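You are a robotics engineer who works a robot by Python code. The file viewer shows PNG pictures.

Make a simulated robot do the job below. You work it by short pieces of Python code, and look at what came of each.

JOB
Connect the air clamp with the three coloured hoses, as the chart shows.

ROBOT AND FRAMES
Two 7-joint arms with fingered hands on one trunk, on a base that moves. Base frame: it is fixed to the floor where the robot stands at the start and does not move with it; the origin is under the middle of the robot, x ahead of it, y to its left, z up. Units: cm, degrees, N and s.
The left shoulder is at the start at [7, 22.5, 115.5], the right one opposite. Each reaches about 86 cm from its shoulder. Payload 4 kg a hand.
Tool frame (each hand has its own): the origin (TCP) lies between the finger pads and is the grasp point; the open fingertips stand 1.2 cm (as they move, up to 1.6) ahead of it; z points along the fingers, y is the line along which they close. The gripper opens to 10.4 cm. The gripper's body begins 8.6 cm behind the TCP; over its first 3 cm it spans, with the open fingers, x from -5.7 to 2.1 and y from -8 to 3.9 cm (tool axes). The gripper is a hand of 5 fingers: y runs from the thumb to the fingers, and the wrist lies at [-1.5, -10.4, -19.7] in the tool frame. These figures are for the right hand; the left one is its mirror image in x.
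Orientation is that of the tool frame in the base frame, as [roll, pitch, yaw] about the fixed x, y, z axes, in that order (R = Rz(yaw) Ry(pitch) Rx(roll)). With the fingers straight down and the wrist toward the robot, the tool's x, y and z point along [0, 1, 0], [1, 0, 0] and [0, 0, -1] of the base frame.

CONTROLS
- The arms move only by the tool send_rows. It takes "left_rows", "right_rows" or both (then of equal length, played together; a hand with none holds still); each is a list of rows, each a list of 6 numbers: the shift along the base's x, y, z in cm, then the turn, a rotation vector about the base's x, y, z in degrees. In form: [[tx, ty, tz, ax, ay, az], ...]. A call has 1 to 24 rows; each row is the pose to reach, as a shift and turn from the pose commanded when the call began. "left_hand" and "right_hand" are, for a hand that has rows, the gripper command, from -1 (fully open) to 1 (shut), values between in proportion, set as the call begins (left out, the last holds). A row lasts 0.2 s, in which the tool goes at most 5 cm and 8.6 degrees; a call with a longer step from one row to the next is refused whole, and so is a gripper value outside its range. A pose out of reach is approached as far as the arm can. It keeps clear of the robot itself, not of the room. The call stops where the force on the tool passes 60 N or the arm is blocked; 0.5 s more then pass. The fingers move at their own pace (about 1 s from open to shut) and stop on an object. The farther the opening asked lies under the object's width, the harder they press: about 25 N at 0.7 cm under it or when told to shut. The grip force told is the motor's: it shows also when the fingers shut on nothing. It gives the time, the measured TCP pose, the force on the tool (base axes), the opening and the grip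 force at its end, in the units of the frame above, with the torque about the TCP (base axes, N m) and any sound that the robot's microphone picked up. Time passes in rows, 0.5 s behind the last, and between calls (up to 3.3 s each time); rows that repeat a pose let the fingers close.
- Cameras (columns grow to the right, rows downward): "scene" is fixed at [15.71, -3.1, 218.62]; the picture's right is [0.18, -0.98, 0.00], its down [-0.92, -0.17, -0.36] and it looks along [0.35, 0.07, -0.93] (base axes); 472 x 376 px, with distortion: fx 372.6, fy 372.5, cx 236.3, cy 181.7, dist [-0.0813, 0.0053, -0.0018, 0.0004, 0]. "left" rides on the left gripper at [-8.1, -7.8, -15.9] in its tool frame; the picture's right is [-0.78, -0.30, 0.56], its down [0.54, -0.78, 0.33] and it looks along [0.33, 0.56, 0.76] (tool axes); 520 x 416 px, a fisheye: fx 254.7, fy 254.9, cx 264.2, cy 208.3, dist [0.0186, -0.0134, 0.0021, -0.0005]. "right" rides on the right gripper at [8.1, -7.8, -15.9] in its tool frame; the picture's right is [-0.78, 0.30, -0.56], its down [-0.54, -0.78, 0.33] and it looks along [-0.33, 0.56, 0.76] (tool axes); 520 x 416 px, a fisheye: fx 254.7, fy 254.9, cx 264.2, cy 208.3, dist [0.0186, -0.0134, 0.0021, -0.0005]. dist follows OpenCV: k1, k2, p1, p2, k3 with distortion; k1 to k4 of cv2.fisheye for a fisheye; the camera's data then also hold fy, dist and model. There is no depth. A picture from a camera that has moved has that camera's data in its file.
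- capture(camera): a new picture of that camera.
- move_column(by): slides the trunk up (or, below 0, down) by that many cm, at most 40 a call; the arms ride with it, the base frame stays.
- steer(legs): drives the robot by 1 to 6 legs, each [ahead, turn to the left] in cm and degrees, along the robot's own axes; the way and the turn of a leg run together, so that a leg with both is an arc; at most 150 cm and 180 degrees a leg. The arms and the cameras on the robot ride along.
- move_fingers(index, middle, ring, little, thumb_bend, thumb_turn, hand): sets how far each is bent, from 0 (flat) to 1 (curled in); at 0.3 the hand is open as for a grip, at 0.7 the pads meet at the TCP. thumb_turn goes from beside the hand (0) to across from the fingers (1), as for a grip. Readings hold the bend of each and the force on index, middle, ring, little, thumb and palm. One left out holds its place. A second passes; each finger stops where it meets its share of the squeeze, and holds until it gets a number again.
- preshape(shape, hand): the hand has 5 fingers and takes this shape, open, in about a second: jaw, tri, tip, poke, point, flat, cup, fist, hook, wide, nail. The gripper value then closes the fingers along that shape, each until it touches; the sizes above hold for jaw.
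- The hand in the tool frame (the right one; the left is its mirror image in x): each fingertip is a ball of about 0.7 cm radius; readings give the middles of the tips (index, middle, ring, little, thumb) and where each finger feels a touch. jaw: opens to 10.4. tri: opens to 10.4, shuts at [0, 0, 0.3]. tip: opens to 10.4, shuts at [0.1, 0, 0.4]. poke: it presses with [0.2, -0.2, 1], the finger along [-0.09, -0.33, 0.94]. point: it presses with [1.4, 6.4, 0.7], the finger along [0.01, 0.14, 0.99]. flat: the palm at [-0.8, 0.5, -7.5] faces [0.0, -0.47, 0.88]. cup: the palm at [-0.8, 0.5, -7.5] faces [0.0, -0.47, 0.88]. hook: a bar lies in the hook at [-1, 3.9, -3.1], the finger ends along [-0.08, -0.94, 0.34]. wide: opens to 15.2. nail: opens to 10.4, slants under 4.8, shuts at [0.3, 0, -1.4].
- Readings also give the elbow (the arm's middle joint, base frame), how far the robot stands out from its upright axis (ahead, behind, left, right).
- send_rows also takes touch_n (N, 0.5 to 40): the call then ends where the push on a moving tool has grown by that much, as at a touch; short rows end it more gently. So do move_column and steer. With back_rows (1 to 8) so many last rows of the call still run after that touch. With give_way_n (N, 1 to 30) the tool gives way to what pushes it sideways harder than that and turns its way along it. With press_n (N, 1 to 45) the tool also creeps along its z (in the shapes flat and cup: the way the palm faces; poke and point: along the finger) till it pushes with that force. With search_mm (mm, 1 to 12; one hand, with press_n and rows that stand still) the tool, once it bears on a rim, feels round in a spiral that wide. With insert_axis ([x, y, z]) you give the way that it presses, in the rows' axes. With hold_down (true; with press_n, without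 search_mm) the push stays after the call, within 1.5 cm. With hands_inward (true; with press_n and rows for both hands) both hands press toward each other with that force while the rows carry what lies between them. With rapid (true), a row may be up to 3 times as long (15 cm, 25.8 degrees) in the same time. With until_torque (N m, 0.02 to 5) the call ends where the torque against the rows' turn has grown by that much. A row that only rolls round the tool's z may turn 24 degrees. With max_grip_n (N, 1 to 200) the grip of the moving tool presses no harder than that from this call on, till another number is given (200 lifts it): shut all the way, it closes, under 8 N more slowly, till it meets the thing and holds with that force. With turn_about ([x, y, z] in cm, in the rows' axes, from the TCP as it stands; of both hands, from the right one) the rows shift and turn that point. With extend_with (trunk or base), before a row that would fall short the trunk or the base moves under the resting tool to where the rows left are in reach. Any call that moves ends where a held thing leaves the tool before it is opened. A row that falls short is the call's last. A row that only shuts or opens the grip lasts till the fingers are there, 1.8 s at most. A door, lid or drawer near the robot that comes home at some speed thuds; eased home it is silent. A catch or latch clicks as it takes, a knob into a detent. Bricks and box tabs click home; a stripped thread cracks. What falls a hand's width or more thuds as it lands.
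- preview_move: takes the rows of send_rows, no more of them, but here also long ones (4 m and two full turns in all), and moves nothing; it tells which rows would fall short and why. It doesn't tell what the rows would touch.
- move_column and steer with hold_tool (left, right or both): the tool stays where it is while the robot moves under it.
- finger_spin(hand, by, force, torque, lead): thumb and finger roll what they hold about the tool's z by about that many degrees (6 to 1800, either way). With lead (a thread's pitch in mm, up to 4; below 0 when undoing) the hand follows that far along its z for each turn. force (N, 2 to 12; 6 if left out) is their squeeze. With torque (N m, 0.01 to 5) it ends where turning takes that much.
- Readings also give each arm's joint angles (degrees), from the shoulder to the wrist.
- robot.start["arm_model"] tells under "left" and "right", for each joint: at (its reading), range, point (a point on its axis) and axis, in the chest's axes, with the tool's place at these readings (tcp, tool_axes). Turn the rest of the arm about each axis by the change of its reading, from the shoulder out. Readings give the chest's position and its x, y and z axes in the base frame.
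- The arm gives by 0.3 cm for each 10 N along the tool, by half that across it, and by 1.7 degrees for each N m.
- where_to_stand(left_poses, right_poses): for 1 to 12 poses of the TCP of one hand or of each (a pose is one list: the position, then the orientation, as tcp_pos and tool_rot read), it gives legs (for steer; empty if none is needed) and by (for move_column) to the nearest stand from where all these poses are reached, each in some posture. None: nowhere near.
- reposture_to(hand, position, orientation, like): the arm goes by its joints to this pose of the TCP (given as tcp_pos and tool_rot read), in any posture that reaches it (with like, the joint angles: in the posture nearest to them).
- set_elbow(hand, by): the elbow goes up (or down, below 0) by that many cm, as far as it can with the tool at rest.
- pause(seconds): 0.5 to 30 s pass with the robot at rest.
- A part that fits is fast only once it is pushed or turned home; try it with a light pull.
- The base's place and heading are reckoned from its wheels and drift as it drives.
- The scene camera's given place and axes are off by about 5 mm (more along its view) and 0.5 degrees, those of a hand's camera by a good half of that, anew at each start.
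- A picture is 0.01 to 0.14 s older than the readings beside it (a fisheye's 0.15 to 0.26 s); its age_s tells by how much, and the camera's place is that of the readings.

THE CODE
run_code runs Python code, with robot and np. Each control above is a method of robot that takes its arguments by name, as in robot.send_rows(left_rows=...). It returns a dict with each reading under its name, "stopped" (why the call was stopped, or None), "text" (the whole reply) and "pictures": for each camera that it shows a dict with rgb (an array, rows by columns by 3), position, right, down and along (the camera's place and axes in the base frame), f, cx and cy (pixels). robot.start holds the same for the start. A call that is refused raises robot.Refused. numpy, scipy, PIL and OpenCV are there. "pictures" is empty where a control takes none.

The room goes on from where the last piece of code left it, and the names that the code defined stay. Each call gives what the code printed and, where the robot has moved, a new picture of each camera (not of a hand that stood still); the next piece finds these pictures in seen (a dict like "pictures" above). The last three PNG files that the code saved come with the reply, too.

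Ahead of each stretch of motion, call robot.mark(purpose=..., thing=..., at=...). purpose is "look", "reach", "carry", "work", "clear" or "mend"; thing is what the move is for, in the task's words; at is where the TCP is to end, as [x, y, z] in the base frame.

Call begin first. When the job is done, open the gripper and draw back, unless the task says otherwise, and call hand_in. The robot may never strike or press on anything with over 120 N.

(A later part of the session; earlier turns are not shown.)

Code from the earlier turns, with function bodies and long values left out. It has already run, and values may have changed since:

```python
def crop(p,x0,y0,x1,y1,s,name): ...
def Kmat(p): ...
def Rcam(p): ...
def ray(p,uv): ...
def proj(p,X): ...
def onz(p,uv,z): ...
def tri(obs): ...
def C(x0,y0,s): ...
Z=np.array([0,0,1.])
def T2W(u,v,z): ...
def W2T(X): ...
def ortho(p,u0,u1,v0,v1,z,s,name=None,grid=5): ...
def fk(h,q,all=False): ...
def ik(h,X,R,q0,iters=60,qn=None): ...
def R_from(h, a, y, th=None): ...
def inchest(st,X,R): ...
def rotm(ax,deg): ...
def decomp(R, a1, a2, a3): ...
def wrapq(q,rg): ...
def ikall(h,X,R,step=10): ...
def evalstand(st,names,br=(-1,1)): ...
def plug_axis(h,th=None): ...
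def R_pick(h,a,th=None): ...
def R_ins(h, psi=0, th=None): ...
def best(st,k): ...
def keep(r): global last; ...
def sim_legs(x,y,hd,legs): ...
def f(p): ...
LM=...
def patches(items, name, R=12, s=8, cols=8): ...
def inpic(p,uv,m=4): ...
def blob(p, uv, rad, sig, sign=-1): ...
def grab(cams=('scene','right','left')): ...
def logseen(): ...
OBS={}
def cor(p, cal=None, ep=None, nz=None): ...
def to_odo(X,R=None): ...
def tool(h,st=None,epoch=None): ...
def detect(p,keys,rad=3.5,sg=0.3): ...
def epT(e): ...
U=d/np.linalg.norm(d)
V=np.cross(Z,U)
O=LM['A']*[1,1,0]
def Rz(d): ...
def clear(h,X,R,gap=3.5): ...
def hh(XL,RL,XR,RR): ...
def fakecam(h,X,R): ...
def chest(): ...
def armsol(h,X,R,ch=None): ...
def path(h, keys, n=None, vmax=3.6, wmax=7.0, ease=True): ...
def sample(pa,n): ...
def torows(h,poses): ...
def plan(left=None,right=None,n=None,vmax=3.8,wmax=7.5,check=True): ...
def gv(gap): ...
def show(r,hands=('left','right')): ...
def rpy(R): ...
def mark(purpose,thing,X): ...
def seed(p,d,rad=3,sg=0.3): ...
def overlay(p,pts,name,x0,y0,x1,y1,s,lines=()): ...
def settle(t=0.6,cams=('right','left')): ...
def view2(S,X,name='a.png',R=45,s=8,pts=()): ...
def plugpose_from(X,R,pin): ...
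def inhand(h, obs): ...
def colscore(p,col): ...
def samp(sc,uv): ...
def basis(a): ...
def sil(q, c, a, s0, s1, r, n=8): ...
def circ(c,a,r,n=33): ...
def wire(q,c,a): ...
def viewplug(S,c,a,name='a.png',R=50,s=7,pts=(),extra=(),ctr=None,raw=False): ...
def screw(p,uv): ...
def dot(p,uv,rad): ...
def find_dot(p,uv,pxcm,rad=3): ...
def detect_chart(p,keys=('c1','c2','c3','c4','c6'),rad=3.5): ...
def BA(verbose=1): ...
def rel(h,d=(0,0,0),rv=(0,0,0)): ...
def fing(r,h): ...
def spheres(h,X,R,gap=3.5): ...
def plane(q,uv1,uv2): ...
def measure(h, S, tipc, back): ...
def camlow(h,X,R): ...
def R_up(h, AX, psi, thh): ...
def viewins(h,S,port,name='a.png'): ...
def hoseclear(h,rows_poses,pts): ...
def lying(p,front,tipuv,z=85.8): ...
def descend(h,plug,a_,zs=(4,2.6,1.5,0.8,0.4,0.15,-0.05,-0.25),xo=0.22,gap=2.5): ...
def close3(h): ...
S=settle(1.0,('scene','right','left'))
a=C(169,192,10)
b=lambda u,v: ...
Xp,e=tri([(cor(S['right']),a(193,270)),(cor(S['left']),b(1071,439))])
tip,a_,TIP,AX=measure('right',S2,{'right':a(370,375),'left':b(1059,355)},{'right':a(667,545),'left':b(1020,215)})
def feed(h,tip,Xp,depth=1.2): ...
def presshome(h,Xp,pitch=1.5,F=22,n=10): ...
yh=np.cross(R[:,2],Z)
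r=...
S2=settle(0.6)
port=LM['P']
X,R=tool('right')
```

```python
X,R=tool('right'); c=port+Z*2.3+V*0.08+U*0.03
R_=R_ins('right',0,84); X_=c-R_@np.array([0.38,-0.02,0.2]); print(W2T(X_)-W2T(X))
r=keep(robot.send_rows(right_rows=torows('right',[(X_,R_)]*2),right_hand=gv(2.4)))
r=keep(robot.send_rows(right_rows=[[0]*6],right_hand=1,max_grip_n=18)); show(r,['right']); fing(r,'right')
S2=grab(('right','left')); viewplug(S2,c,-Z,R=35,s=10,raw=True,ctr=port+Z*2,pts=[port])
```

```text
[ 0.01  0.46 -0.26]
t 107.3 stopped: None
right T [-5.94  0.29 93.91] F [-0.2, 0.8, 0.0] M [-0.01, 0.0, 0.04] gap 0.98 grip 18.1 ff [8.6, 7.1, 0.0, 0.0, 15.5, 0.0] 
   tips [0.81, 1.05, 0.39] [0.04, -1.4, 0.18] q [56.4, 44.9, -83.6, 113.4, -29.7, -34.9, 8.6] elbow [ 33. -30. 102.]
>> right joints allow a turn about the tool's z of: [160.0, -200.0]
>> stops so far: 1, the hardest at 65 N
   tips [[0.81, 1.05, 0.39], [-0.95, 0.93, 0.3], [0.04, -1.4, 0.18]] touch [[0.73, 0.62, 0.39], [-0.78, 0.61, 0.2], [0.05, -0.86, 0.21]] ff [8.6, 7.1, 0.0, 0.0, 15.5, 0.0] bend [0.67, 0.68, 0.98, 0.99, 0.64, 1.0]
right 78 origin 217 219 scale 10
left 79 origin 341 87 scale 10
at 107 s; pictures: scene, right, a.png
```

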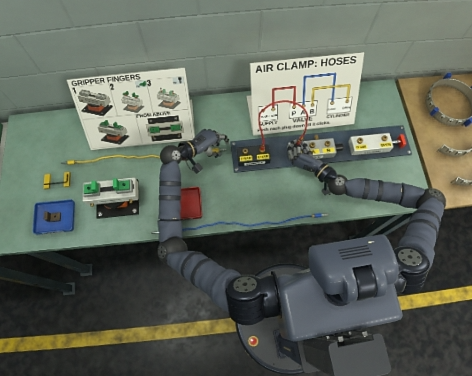

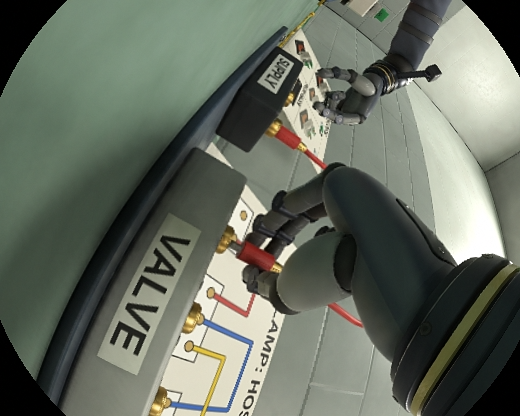

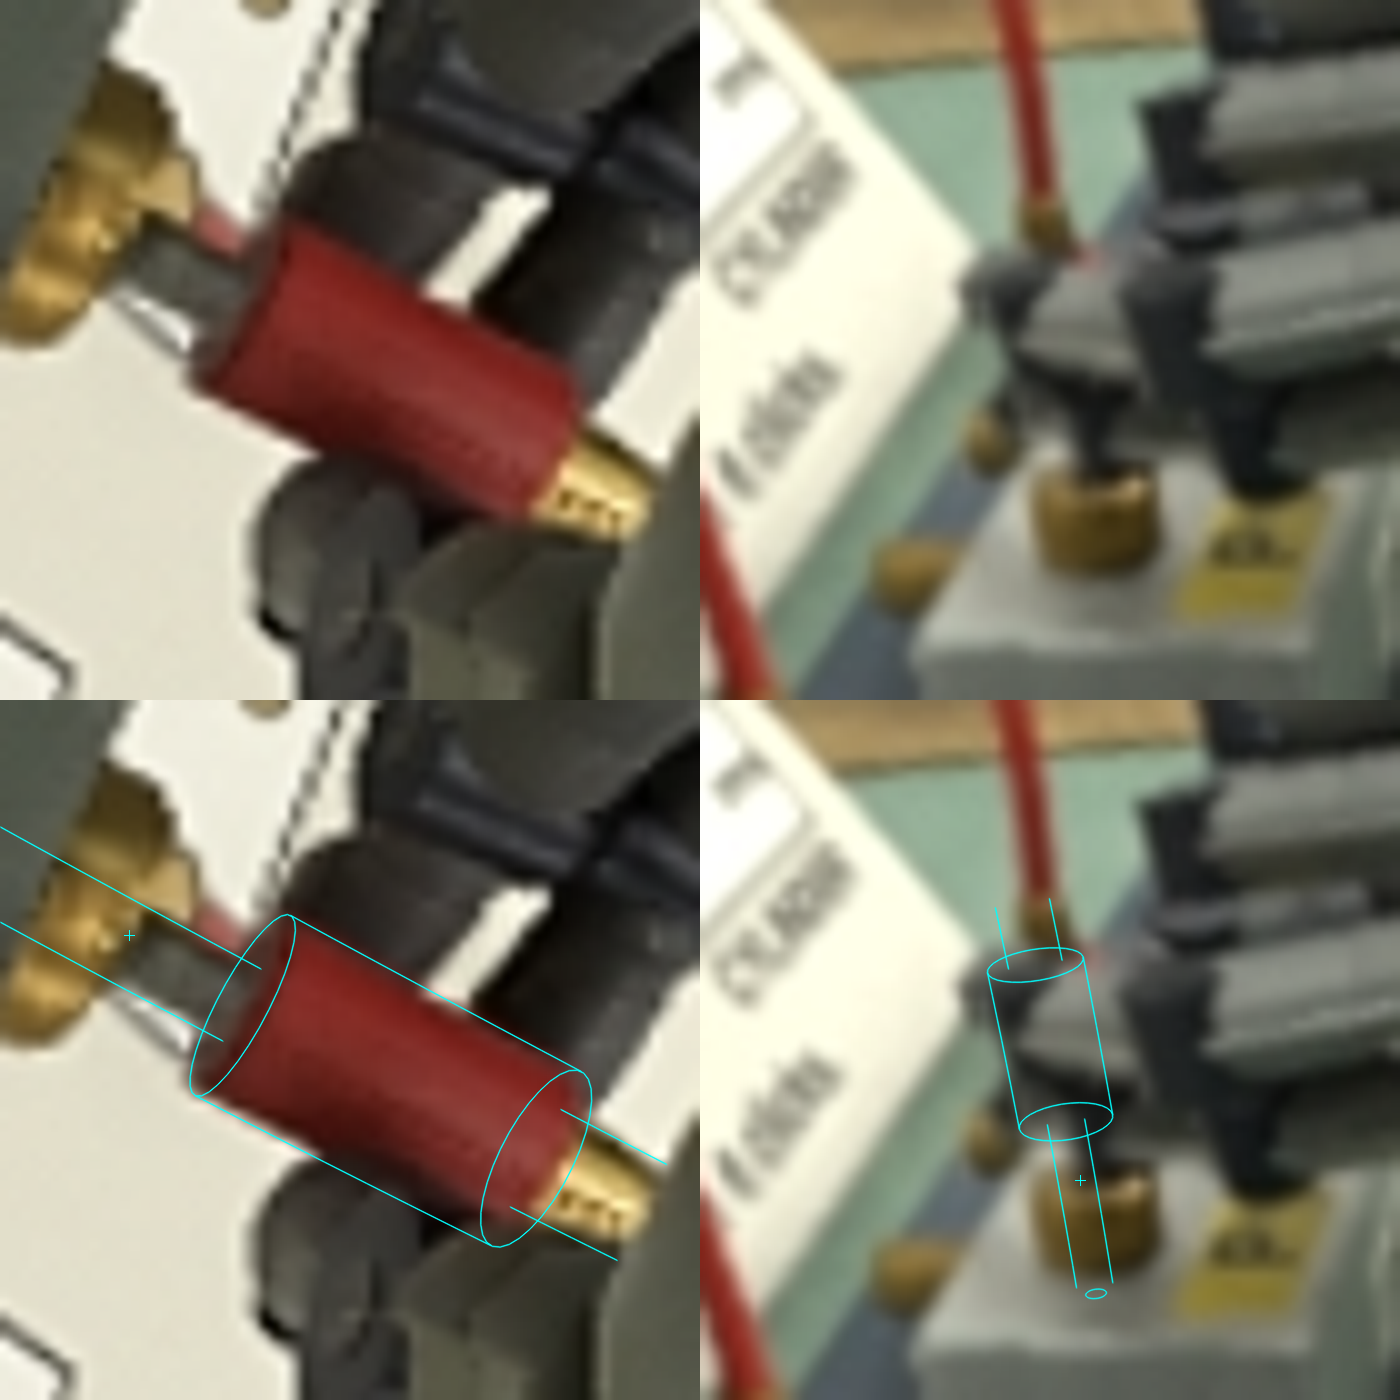

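```python
def presshome(h,dv=0.1,du=0.0,pitch=0.0,F=23,n=8,grip=22):
    X,R=tool(h); yh=np.cross(R[:,2],Z); yh/=np.linalg.norm(yh); zh=np.cross(Z,yh)
    rows=[rel(h,(zh*dv+yh*du)*min(1,(i+1)/3),-yh*pitch*min(1,(i+1)/4)) for i in range(n)]
    r=keep(robot.send_rows(**{h+'_rows':rows,h+'_hand':1},max_grip_n=grip,press_n=F,insert_axis=[0,0,-1])); show(r,[h]); fing(r,h)
    X,R=tool(h); print('mean',r.get(h+'_mean force'),'cam',camlow(h,X,R),'pitch',np.degrees(np.arccos(-R[2,2]))); return r
mark('work','red hose plug into port P',tool('right')[0]-Z*1.0)
r=presshome('right',0.1,0,1.0)
S2=grab(('right','left')); viewplug(S2,port+Z*1.3,-Z,R=35,s=10,raw=True,ctr=port+Z*1.5,pts=[port])
```

```text
t 109.4 stopped: None
right T [-5.78  1.12 92.32] F [10.5, 2.2, 16.0] M [0.09, 0.18, 0.02] gap 0.31 grip 21.2 ff [18.4, 9.3, 0.0, 0.0, 17.6, 0.0] 
   tips [0.74, 0.43, 0.29] [-0.17, -0.82, 0.19] q [54.1, 43.9, -82.4, 110.3, -33.0, -33.1, 10.0] elbow [ 32. -30. 101.]
>> right joints allow a turn about the tool's z of: [160.0, -200.0]
>> stops so far: 1, the hardest at 65 N
   tips [[0.74, 0.43, 0.29], [-0.89, 0.53, 0.27], [-0.17, -0.82, 0.19]] touch [[0.9, 0.57, -0.26], [-0.78, 0.46, -0.26], [-0.22, -0.49, -0.52]] ff [18.4, 9.3, 0.0, 0.0, 17.6, 0.0] bend [0.71, 0.71, 1.0, 1.0, 0.67, 1.0]
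mean [7.79, 1.79, 13.25] cam 83.97449300101329 pitch 84.0000825484785
right 80 origin 233 218 scale 10
left 81 origin 341 90 scale 10
at 109 s; pictures: scene, right, a.png
```

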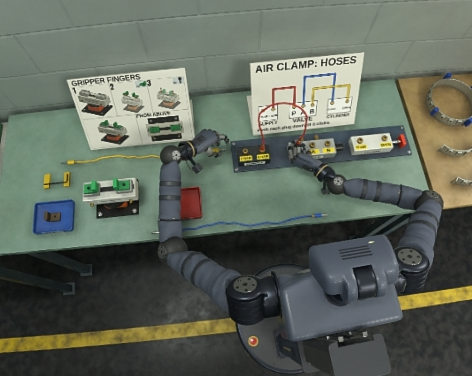

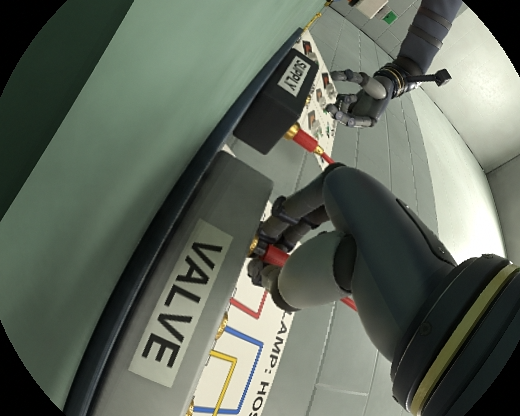

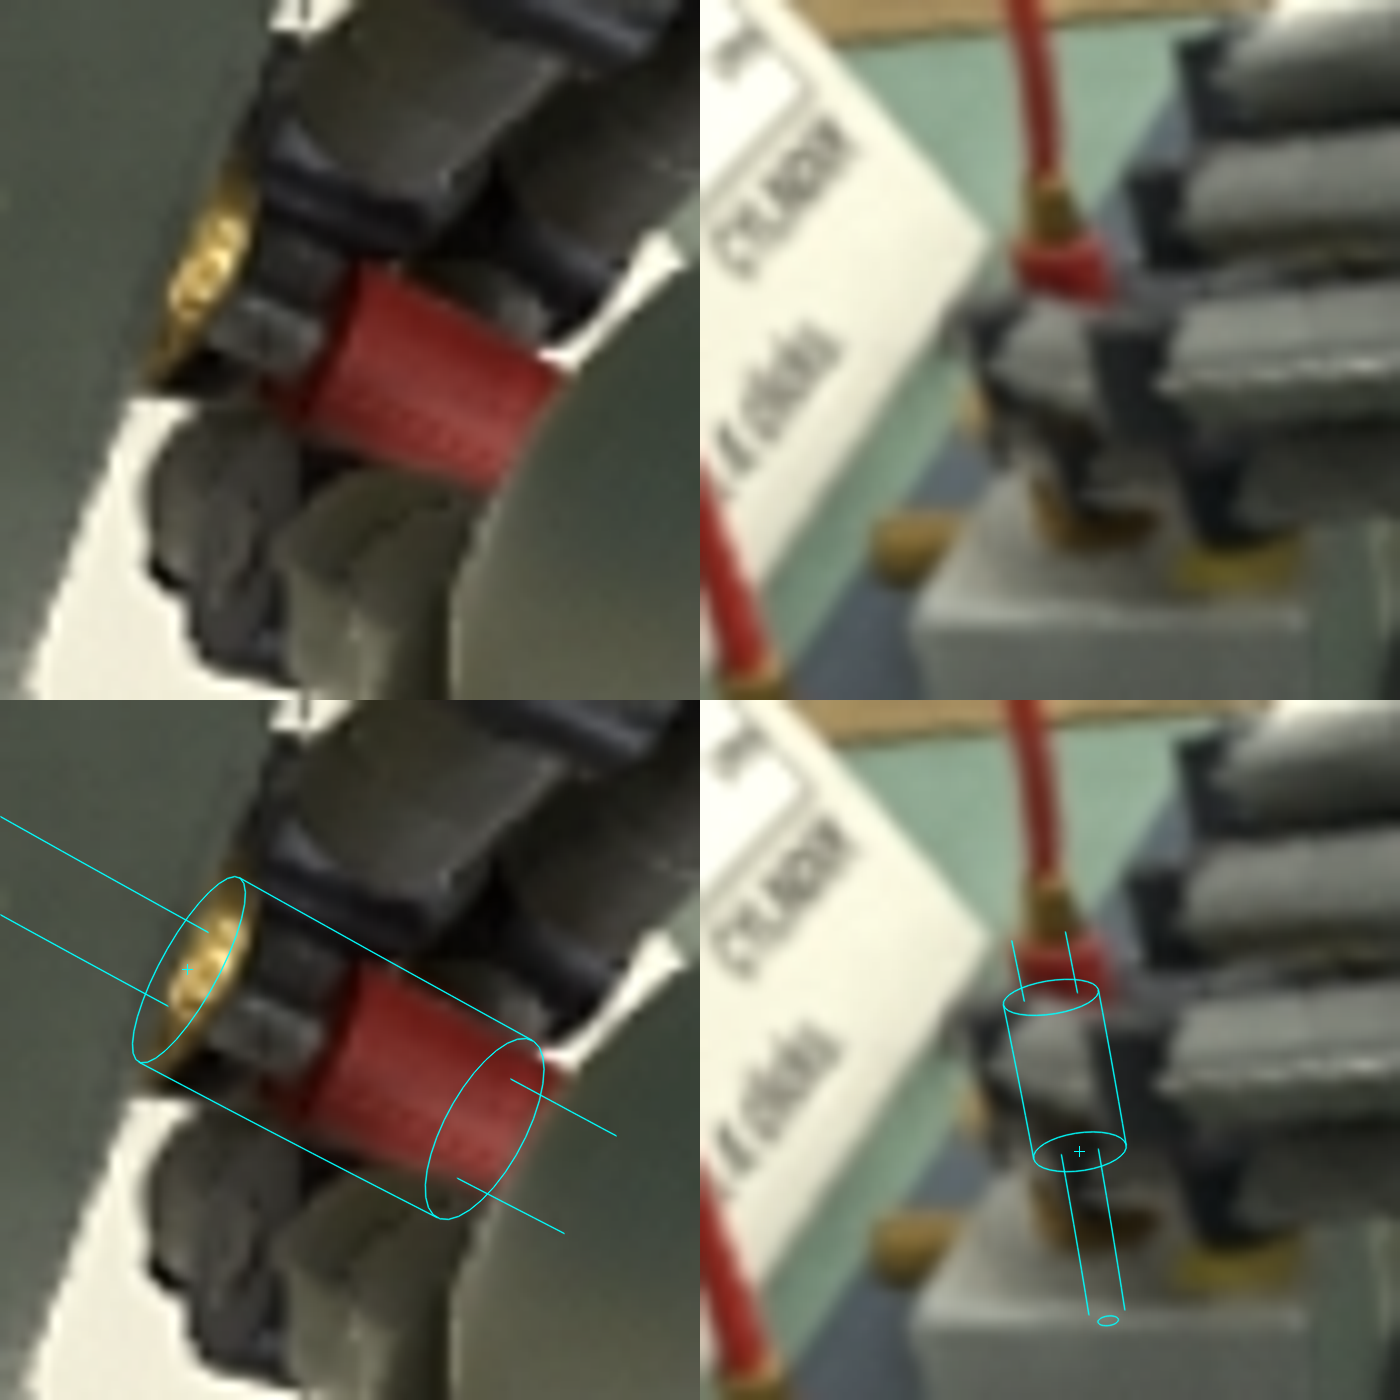

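```python
mark('mend','red plug in port P, grip it by the shoulder',tool('right')[0]+Z*2.2-V*0.9)
r=keep(robot.send_rows(right_rows=[rel('right',Z*d) for d in (0.9,1.1,1.2,1.2,1.3,2.0,2.8,3.2)],right_hand=gv(2.6),max_grip_n=200)); show(r,['right']); fing(r,'right')
S2=settle(0.6)
it=detect(S2['left'],['2bar'],3)+detect_chart(S2['left'],('c1','c2'),rad=2)+detect_chart(S2['right'],('c3','c4','c6'),rad=3); BA(1); port=LM['P']
viewplug(S2,port+Z*2.3,-Z,R=35,s=10,raw=True,ctr=port+Z*2.3,pts=[port])
X,R=tool('right'); print(R.T@(port+Z*2.3-X),np.degrees(np.arccos(-R[2,2])))
```

```text
t 111.4 stopped: None
right T [-6.02  0.45 94.65] F [0.3, -0.4, 0.8] M [0.02, -0.01, 0.01] gap 2.78 grip 0.1 ff [0.1, 0.1, 0.1, 0.0, 0.1, 0.1] 
   tips [0.83, 1.95, 0.45] [0.05, -2.12, 0.34] q [57.8, 45.4, -83.6, 114.2, -26.2, -35.0, 6.4] elbow [ 33. -30. 103.]
>> right joints allow a turn about the tool's z of: [150.0, -200.0]
>> stops so far: 1, the hardest at 65 N
   tips [[0.83, 1.95, 0.45], [-0.81, 2.01, 0.4], [0.05, -2.12, 0.34]] touch [] ff [0.1, 0.1, 0.1, 0.0, 0.1, 0.1] bend [0.6, 0.6, 0.95, 0.96, 0.6, 1.0]
ep [ 0.47 -0.44 -0.72]
77 left 3 rms 0.14 max 0.23 c2 [-0.04  0.    0.01 -0.02 -0.08 -0.01]
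82 right 3 rms 0.10 max 0.18 c6 [ 0.04  0.02  0.   -0.03  0.07 -0.05]
83 left 3 rms 0.12 max 0.20 c2 [-0.04  0.01  0.01 -0.04 -0.08 -0.  ]
right 82 origin 213 215 scale 10
left 83 origin 341 85 scale 10
[ 1.09 -0.1   0.  ] 83.20203944974733
at 112 s; pictures: scene, right, a.png
```

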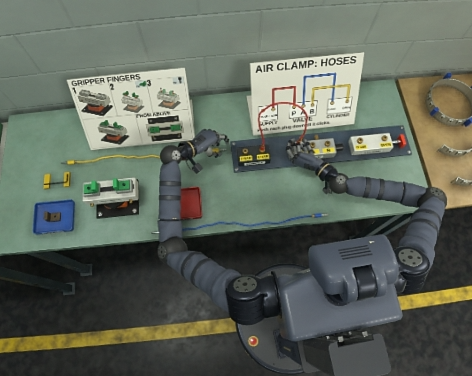

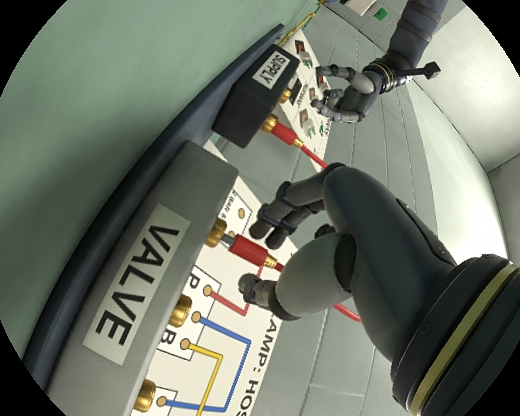

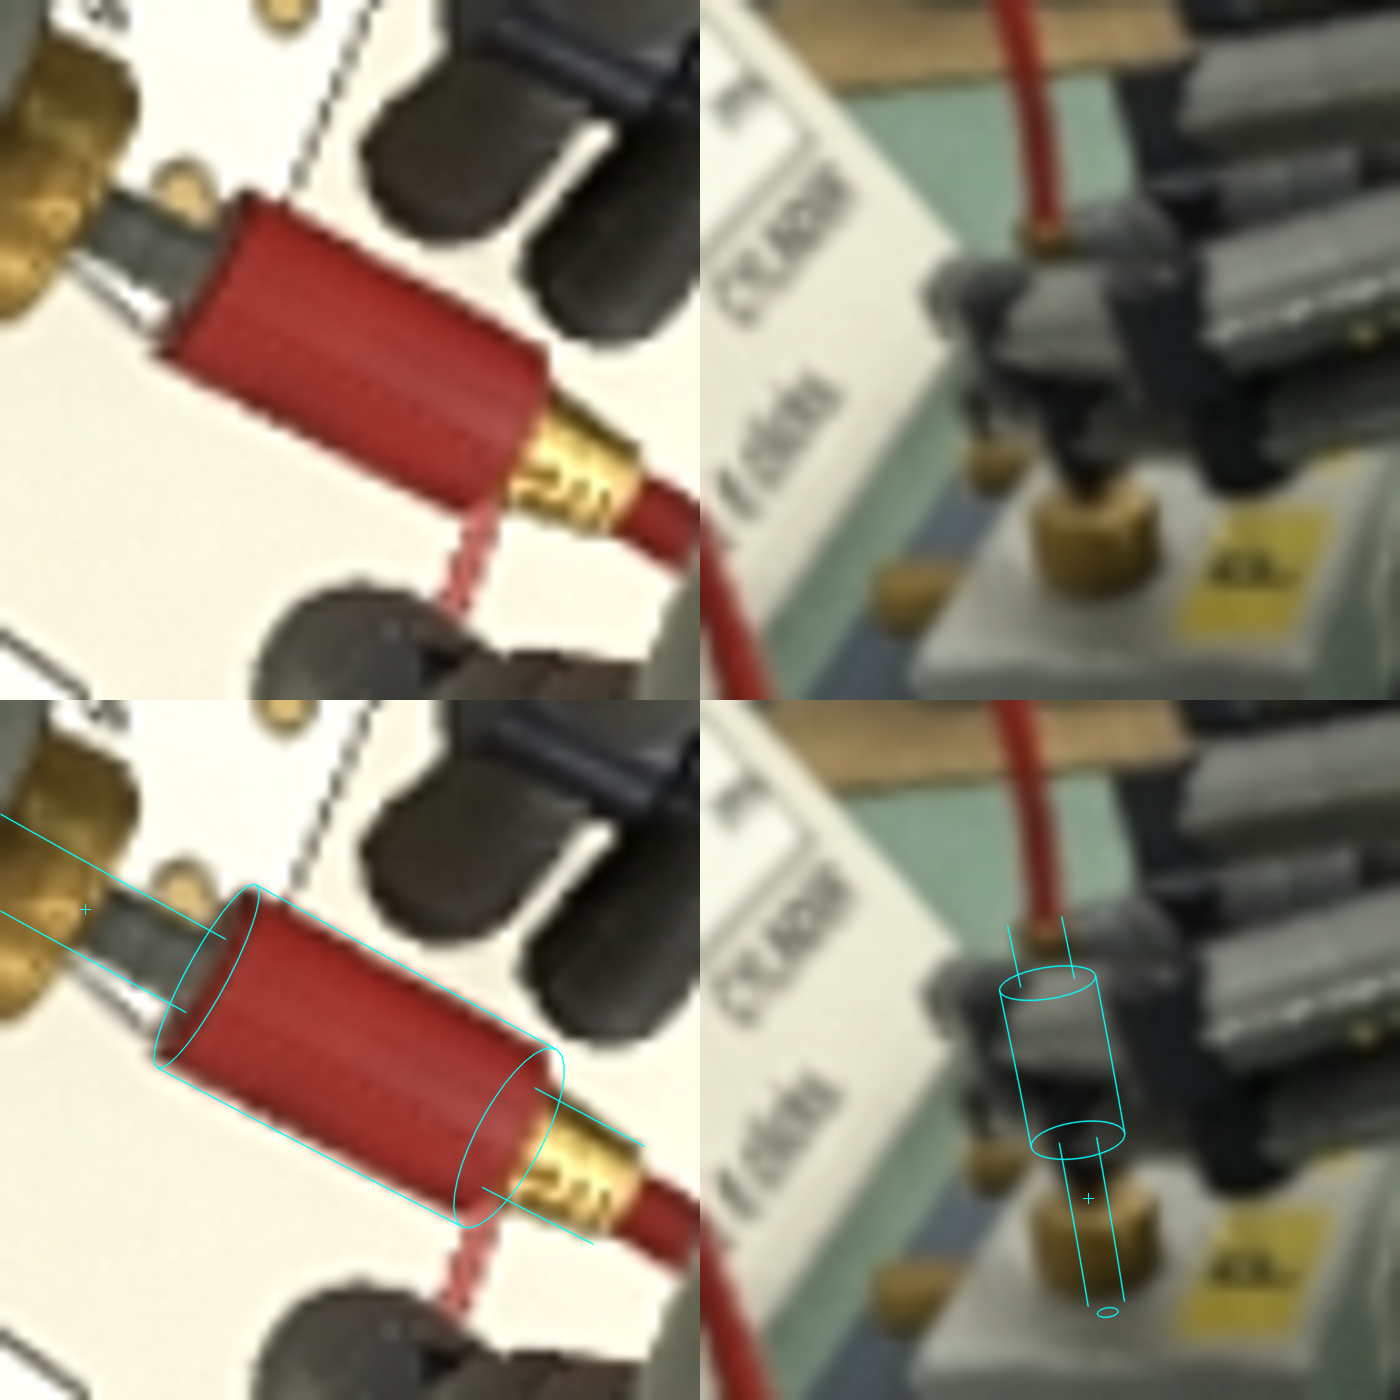

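```python
X,R=tool('right'); d=R@np.array([0.1,-0.08,-0.3])
r=keep(robot.send_rows(right_rows=[rel('right',d)]*2))
r=keep(robot.send_rows(right_rows=[[0]*6],right_hand=1,max_grip_n=14)); show(r,['right']); fing(r,'right')
S2=grab(('right','left')); viewplug(S2,port+Z*2.25,-Z,R=35,s=10,raw=True,ctr=port+Z*2.3,pts=[port])
X,R=tool('right'); print(R.T@(port+Z*2.25-X))
```

```text
t 114.1 stopped: None
right T [-5.85  0.3  94.57] F [1.4, -0.3, 0.6] M [0.01, 0.02, 0.02] gap 1.09 grip 13.7 ff [6.0, 5.6, 0.1, 0.0, 12.4, 0.0] 
   tips [0.79, 1.28, 0.37] [-0.07, -1.22, 0.17] q [57.4, 45.6, -83.5, 114.5, -26.5, -35.1, 6.5] elbow [ 33. -30. 103.]
>> right joints allow a turn about the tool's z of: [160.0, -200.0]
>> stops so far: 1, the hardest at 65 N
   tips [[0.79, 1.28, 0.37], [-0.91, 1.03, 0.35], [-0.07, -1.22, 0.17]] touch [[0.87, 0.74, 0.42], [-0.76, 0.48, 0.23], [-0.04, -0.62, 0.2]] ff [6.0, 5.6, 0.1, 0.0, 12.4, 0.0] bend [0.66, 0.68, 0.99, 1.0, 0.66, 1.0]
right 84 origin 211 216 scale 10
left 85 origin 341 85 scale 10
[1.05 0.07 0.2 ]
at 114 s; pictures: scene, right, a.png
```

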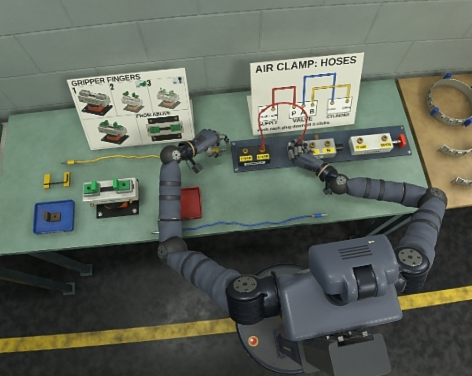

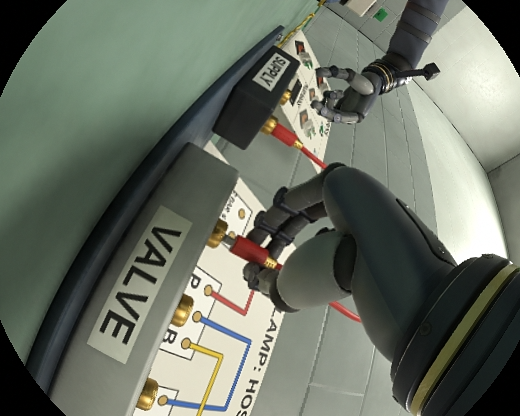

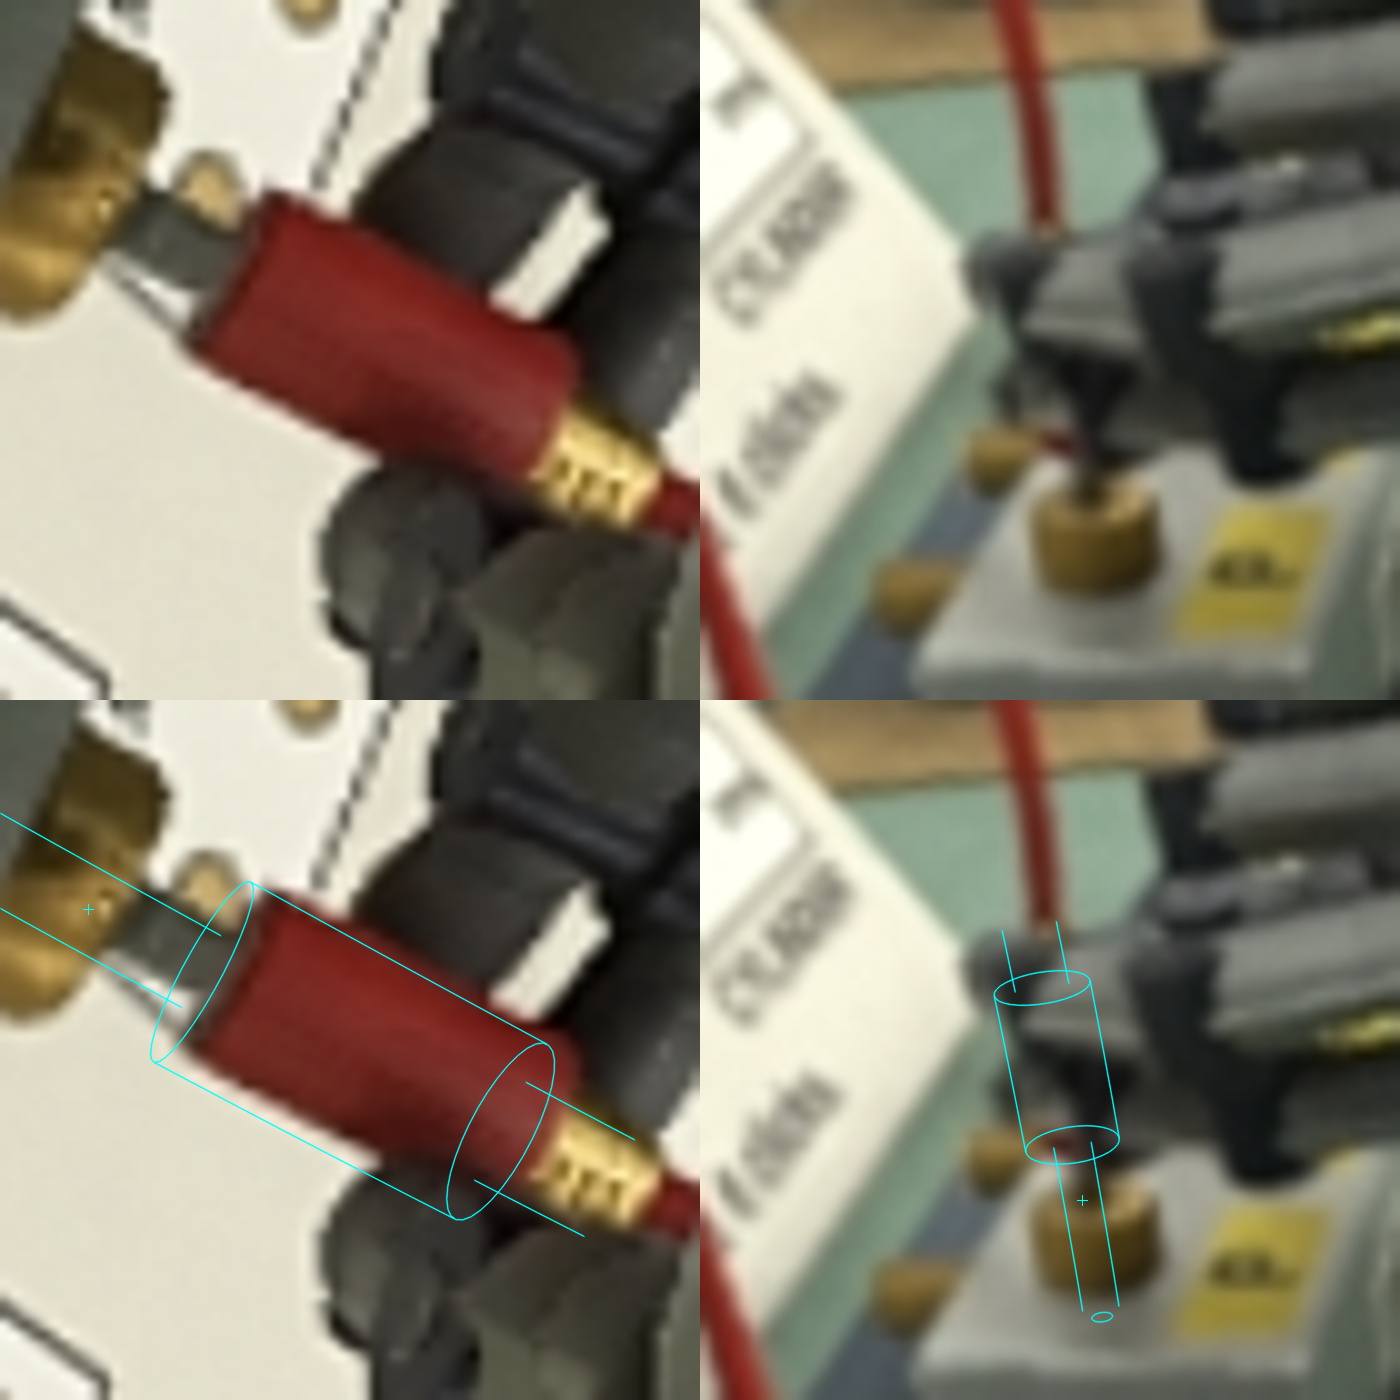

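```python
def step(h,d,n=3,**kw):
    r=keep(robot.send_rows(**{h+'_rows':[rel(h,np.array(d)*min(1,(i+1)/n)) for i in range(n+2)]},**kw)); show(r,[h]); fing(r,h)
    F=np.array(r.get(h+'_mean force')); print('   mean F (U,V,Z)',np.array([F@U,F@V,F[2]])); return r
mark('work','red hose plug into port P',tool('right')[0]-Z*1.0)
r=step('right',-Z*1.3-V*0.05,right_hand=1,max_grip_n=200)
S2=grab(('right','left')); viewplug(S2,port+Z*2.25,-Z,R=35,s=10,raw=True,ctr=port+Z*2.0,pts=[port])
```

```text
t 115.4 stopped: None
right T [-5.9   0.16 93.9 ] F [1.1, 0.1, 13.4] M [0.05, 0.0, 0.02] gap 0.9 grip 24.6 ff [11.6, 10.4, 0.0, 0.0, 23.7, 0.0] 
   tips [0.68, 1.26, 0.36] [-0.35, -1.06, 0.24] q [55.8, 45.1, -82.7, 113.6, -28.7, -34.6, 7.4] elbow [ 33. -30. 102.]
>> right joints allow a turn about the tool's z of: [160.0, -200.0]
>> stops so far: 1, the hardest at 65 N
   tips [[0.68, 1.26, 0.36], [-1.48, 0.91, 0.26], [-0.35, -1.06, 0.24]] touch [[0.64, 0.84, 0.32], [-1.42, 0.52, 0.17], [-0.36, -0.57, 0.18]] ff [11.6, 10.4, 0.0, 0.0, 23.7, 0.0] bend [0.66, 0.68, 1.0, 1.0, 0.66, 1.0]
   mean F (U,V,Z) [ 0.62  1.15 12.92]
right 86 origin 215 218 scale 10
left 87 origin 341 87 scale 10
at 115 s; pictures: scene, right, a.png
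```

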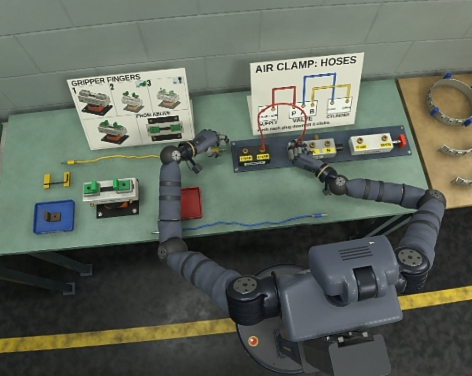

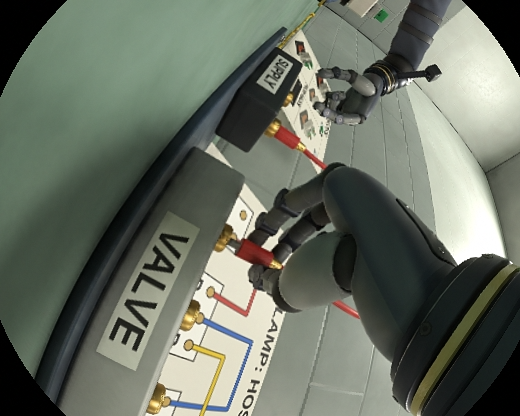

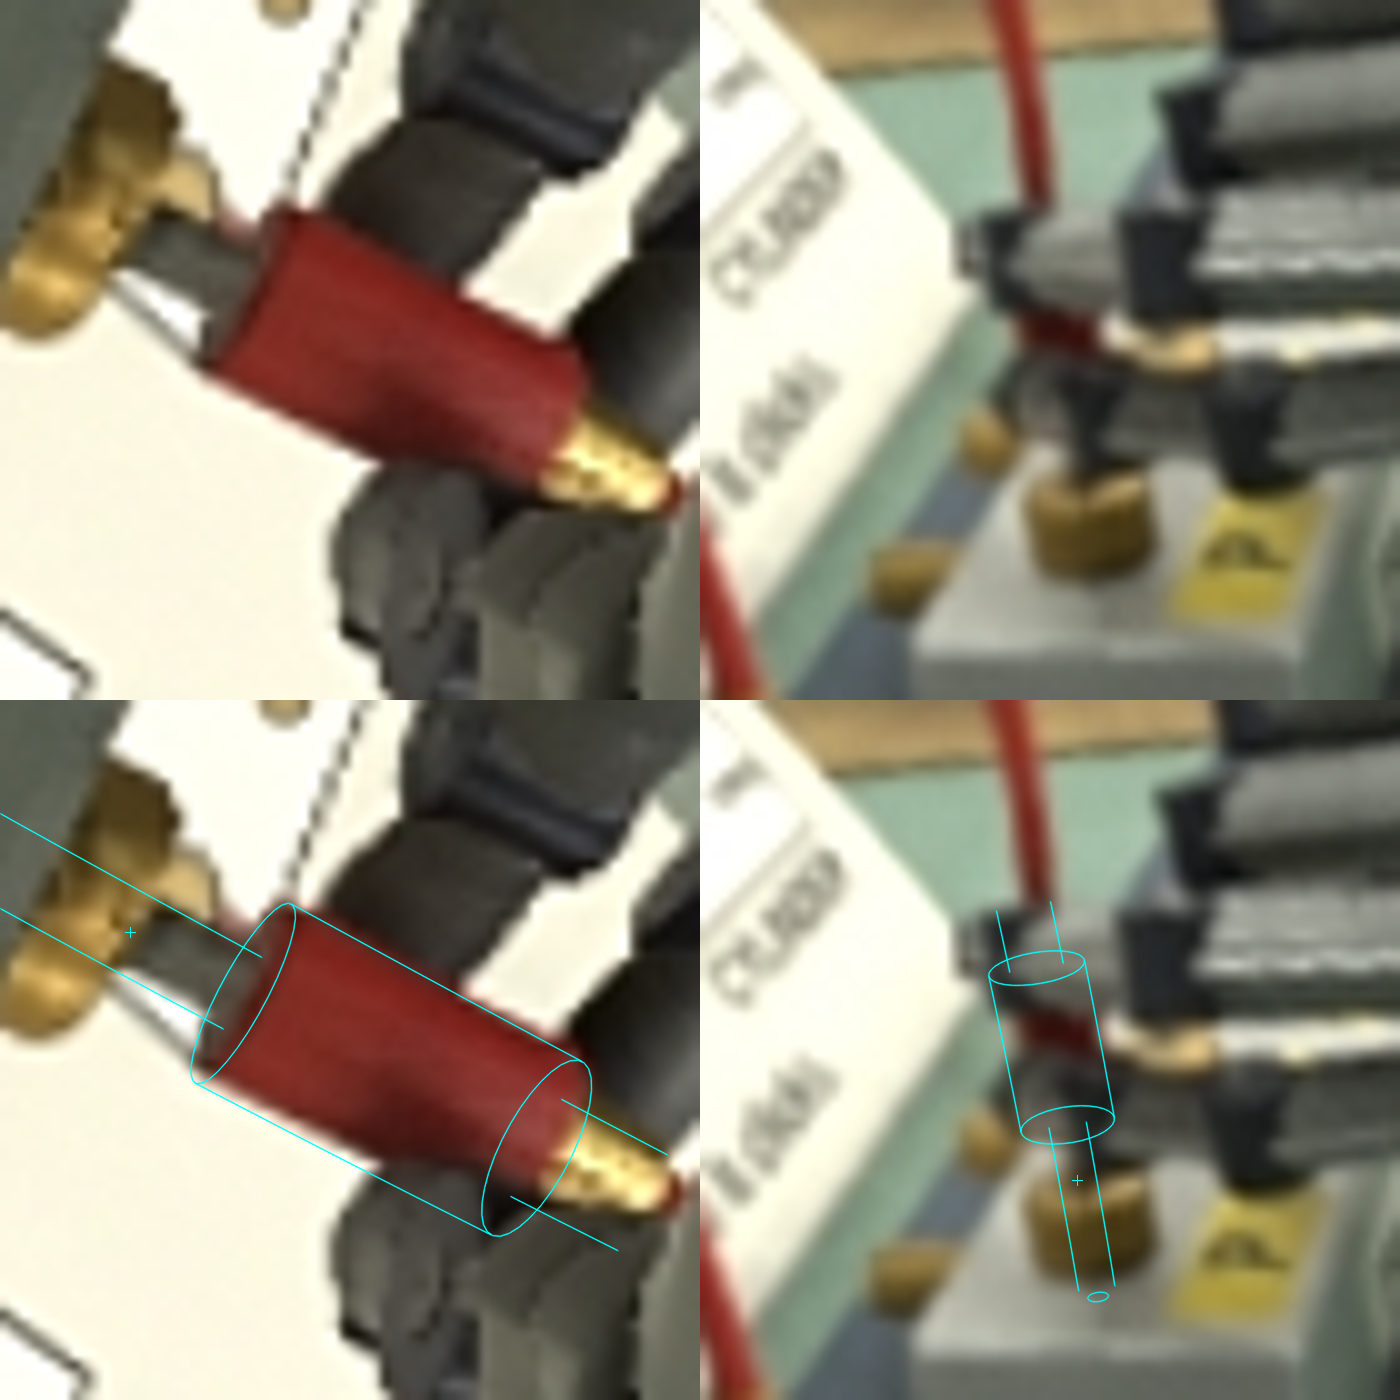

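```python
r=step('right',-Z*0.7-V*0.04)
S2=grab(('right','left')); viewplug(S2,port+Z*2.25,-Z,R=35,s=10,raw=True,ctr=port+Z*2.0,pts=[port])
```

```text
t 116.5 stopped: None
right T [-5.89  0.27 93.39] F [3.1, -0.9, 15.4] M [0.06, 0.0, 0.02] gap 0.88 grip 25.3 ff [10.9, 10.5, 0.1, 0.1, 23.8, 0.0] 
   tips [0.68, 1.26, 0.36] [-0.49, -1.12, 0.18] q [54.7, 44.8, -82.3, 113.1, -30.2, -34.4, 7.9] elbow [ 33. -30. 102.]
>> right joints allow a turn about the tool's z of: [160.0, -190.0]
>> stops so far: 1, the hardest at 65 N
   tips [[0.68, 1.26, 0.36], [-1.54, 0.9, 0.32], [-0.49, -1.12, 0.18]] touch [[0.72, 0.86, 0.24], [-1.46, 0.53, 0.17], [-0.47, -0.63, 0.23]] ff [10.9, 10.5, 0.1, 0.1, 23.8, 0.0] bend [0.66, 0.68, 1.0, 1.0, 0.66, 1.0]
   mean F (U,V,Z) [ 1.78  3.18 15.36]
right 88 origin 221 221 scale 10
left 89 origin 341 87 scale 10
at 117 s; pictures: scene, right, a.png
```

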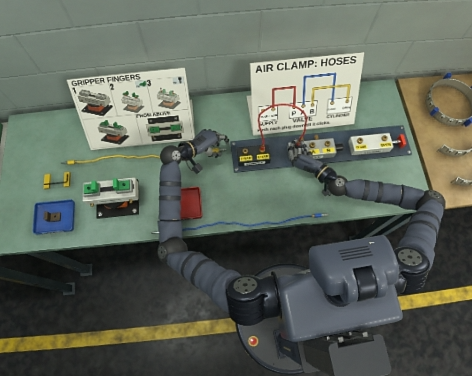

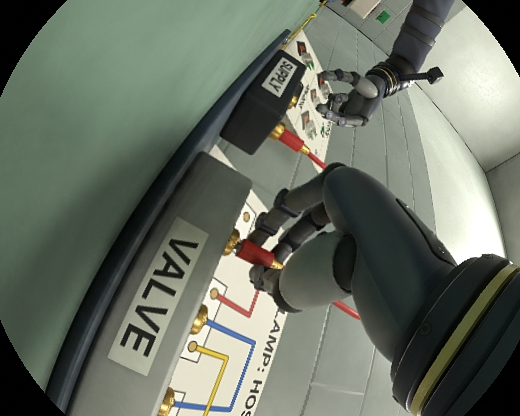

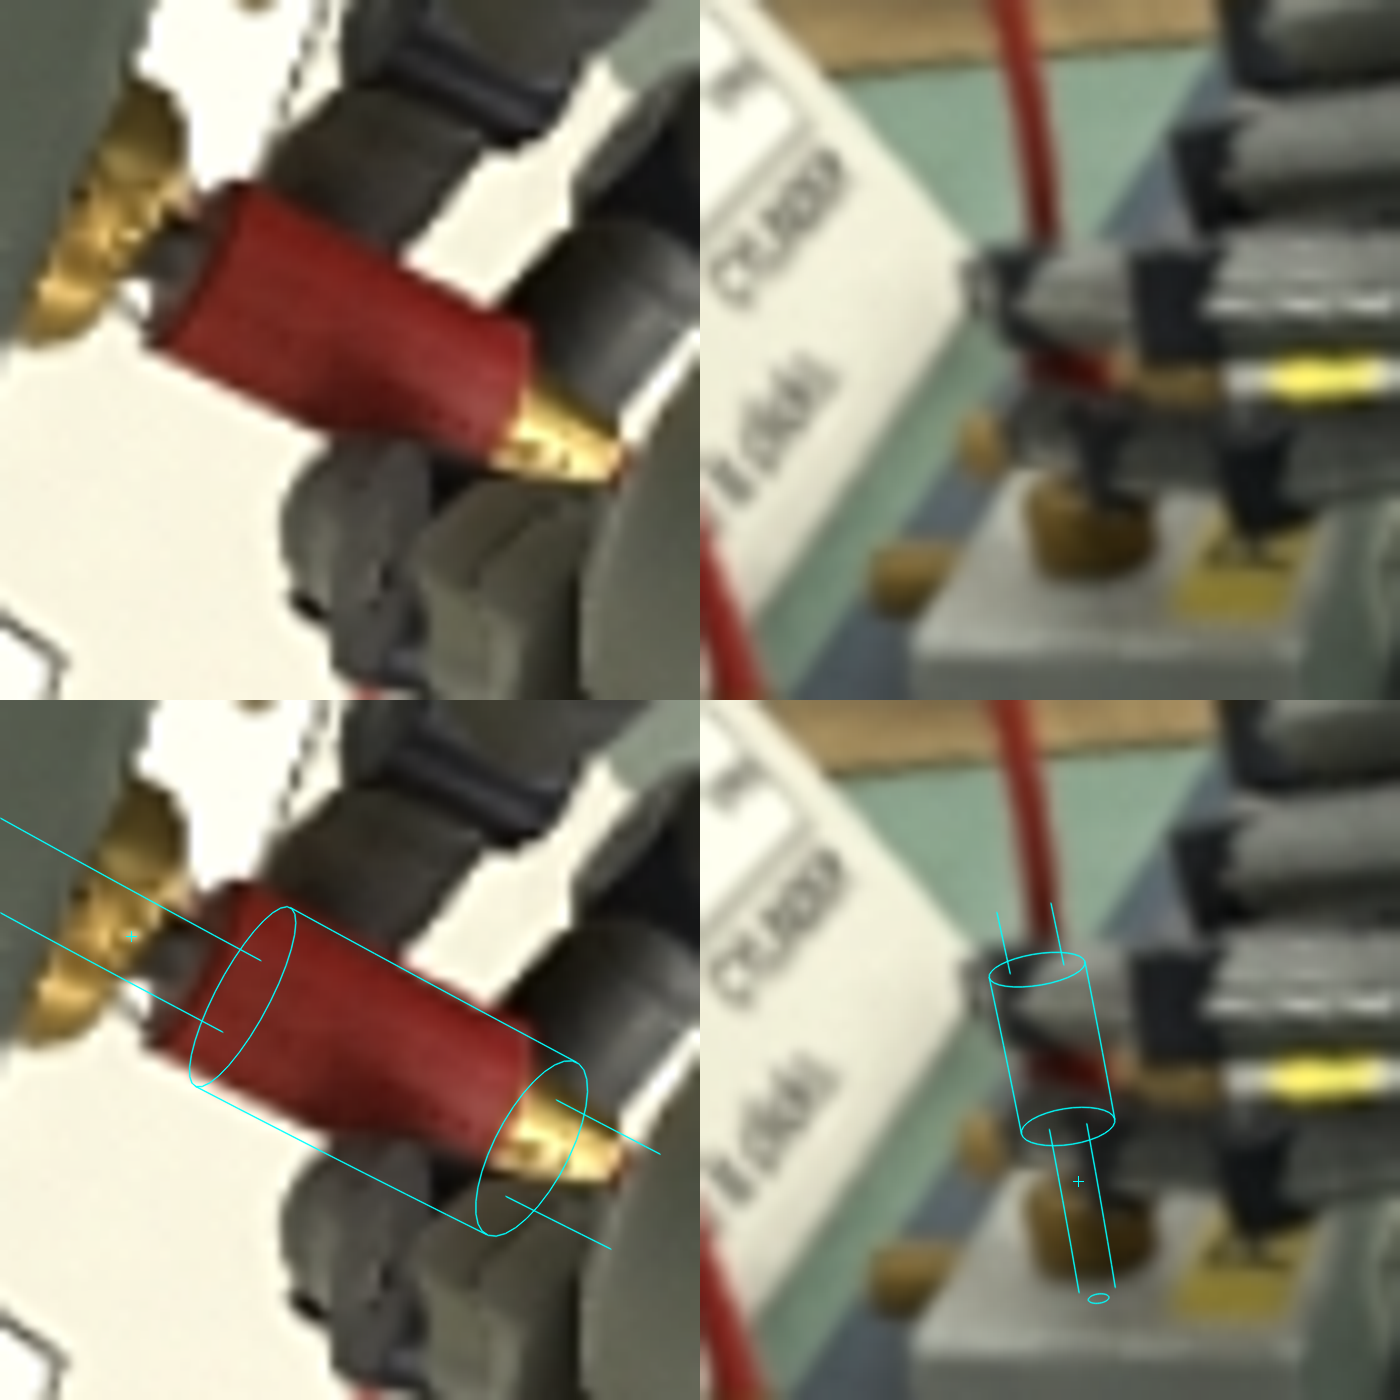

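```python
r=step('right',-Z*0.8-V*0.15+U*0.05)
S2=grab(('right','left')); viewplug(S2,port+Z*1.3,-Z,R=35,s=10,raw=True,ctr=port+Z*1.6,pts=[port])
```

```text
t 117.6 stopped: None
right T [-5.97  0.1  92.83] F [2.7, -1.6, 18.5] M [0.08, -0.01, 0.03] gap 0.88 grip 25.1 ff [11.4, 11.0, 0.1, 0.0, 23.8, 0.1] 
   tips [0.68, 1.26, 0.36] [-0.49, -1.12, 0.18] q [53.4, 44.6, -81.7, 112.2, -31.9, -33.7, 8.7] elbow [ 33. -30. 101.]
>> right joints allow a turn about the tool's z of: [160.0, -190.0]
>> heard: snap
>> stops so far: 1, the hardest at 65 N
   tips [[0.68, 1.26, 0.36], [-1.54, 0.9, 0.32], [-0.49, -1.12, 0.18]] touch [[0.76, 0.76, 0.43], [-1.36, 0.56, 0.22], [-0.51, -0.65, 0.17]] ff [11.4, 11.0, 0.1, 0.0, 23.8, 0.1] bend [0.66, 0.68, 1.0, 1.0, 0.66, 1.0]
   mean F (U,V,Z) [ 1.55  2.   17.79]
right 90 origin 223 220 scale 10
left 91 origin 341 90 scale 10
at 118 s; pictures: scene, right, a.png
```

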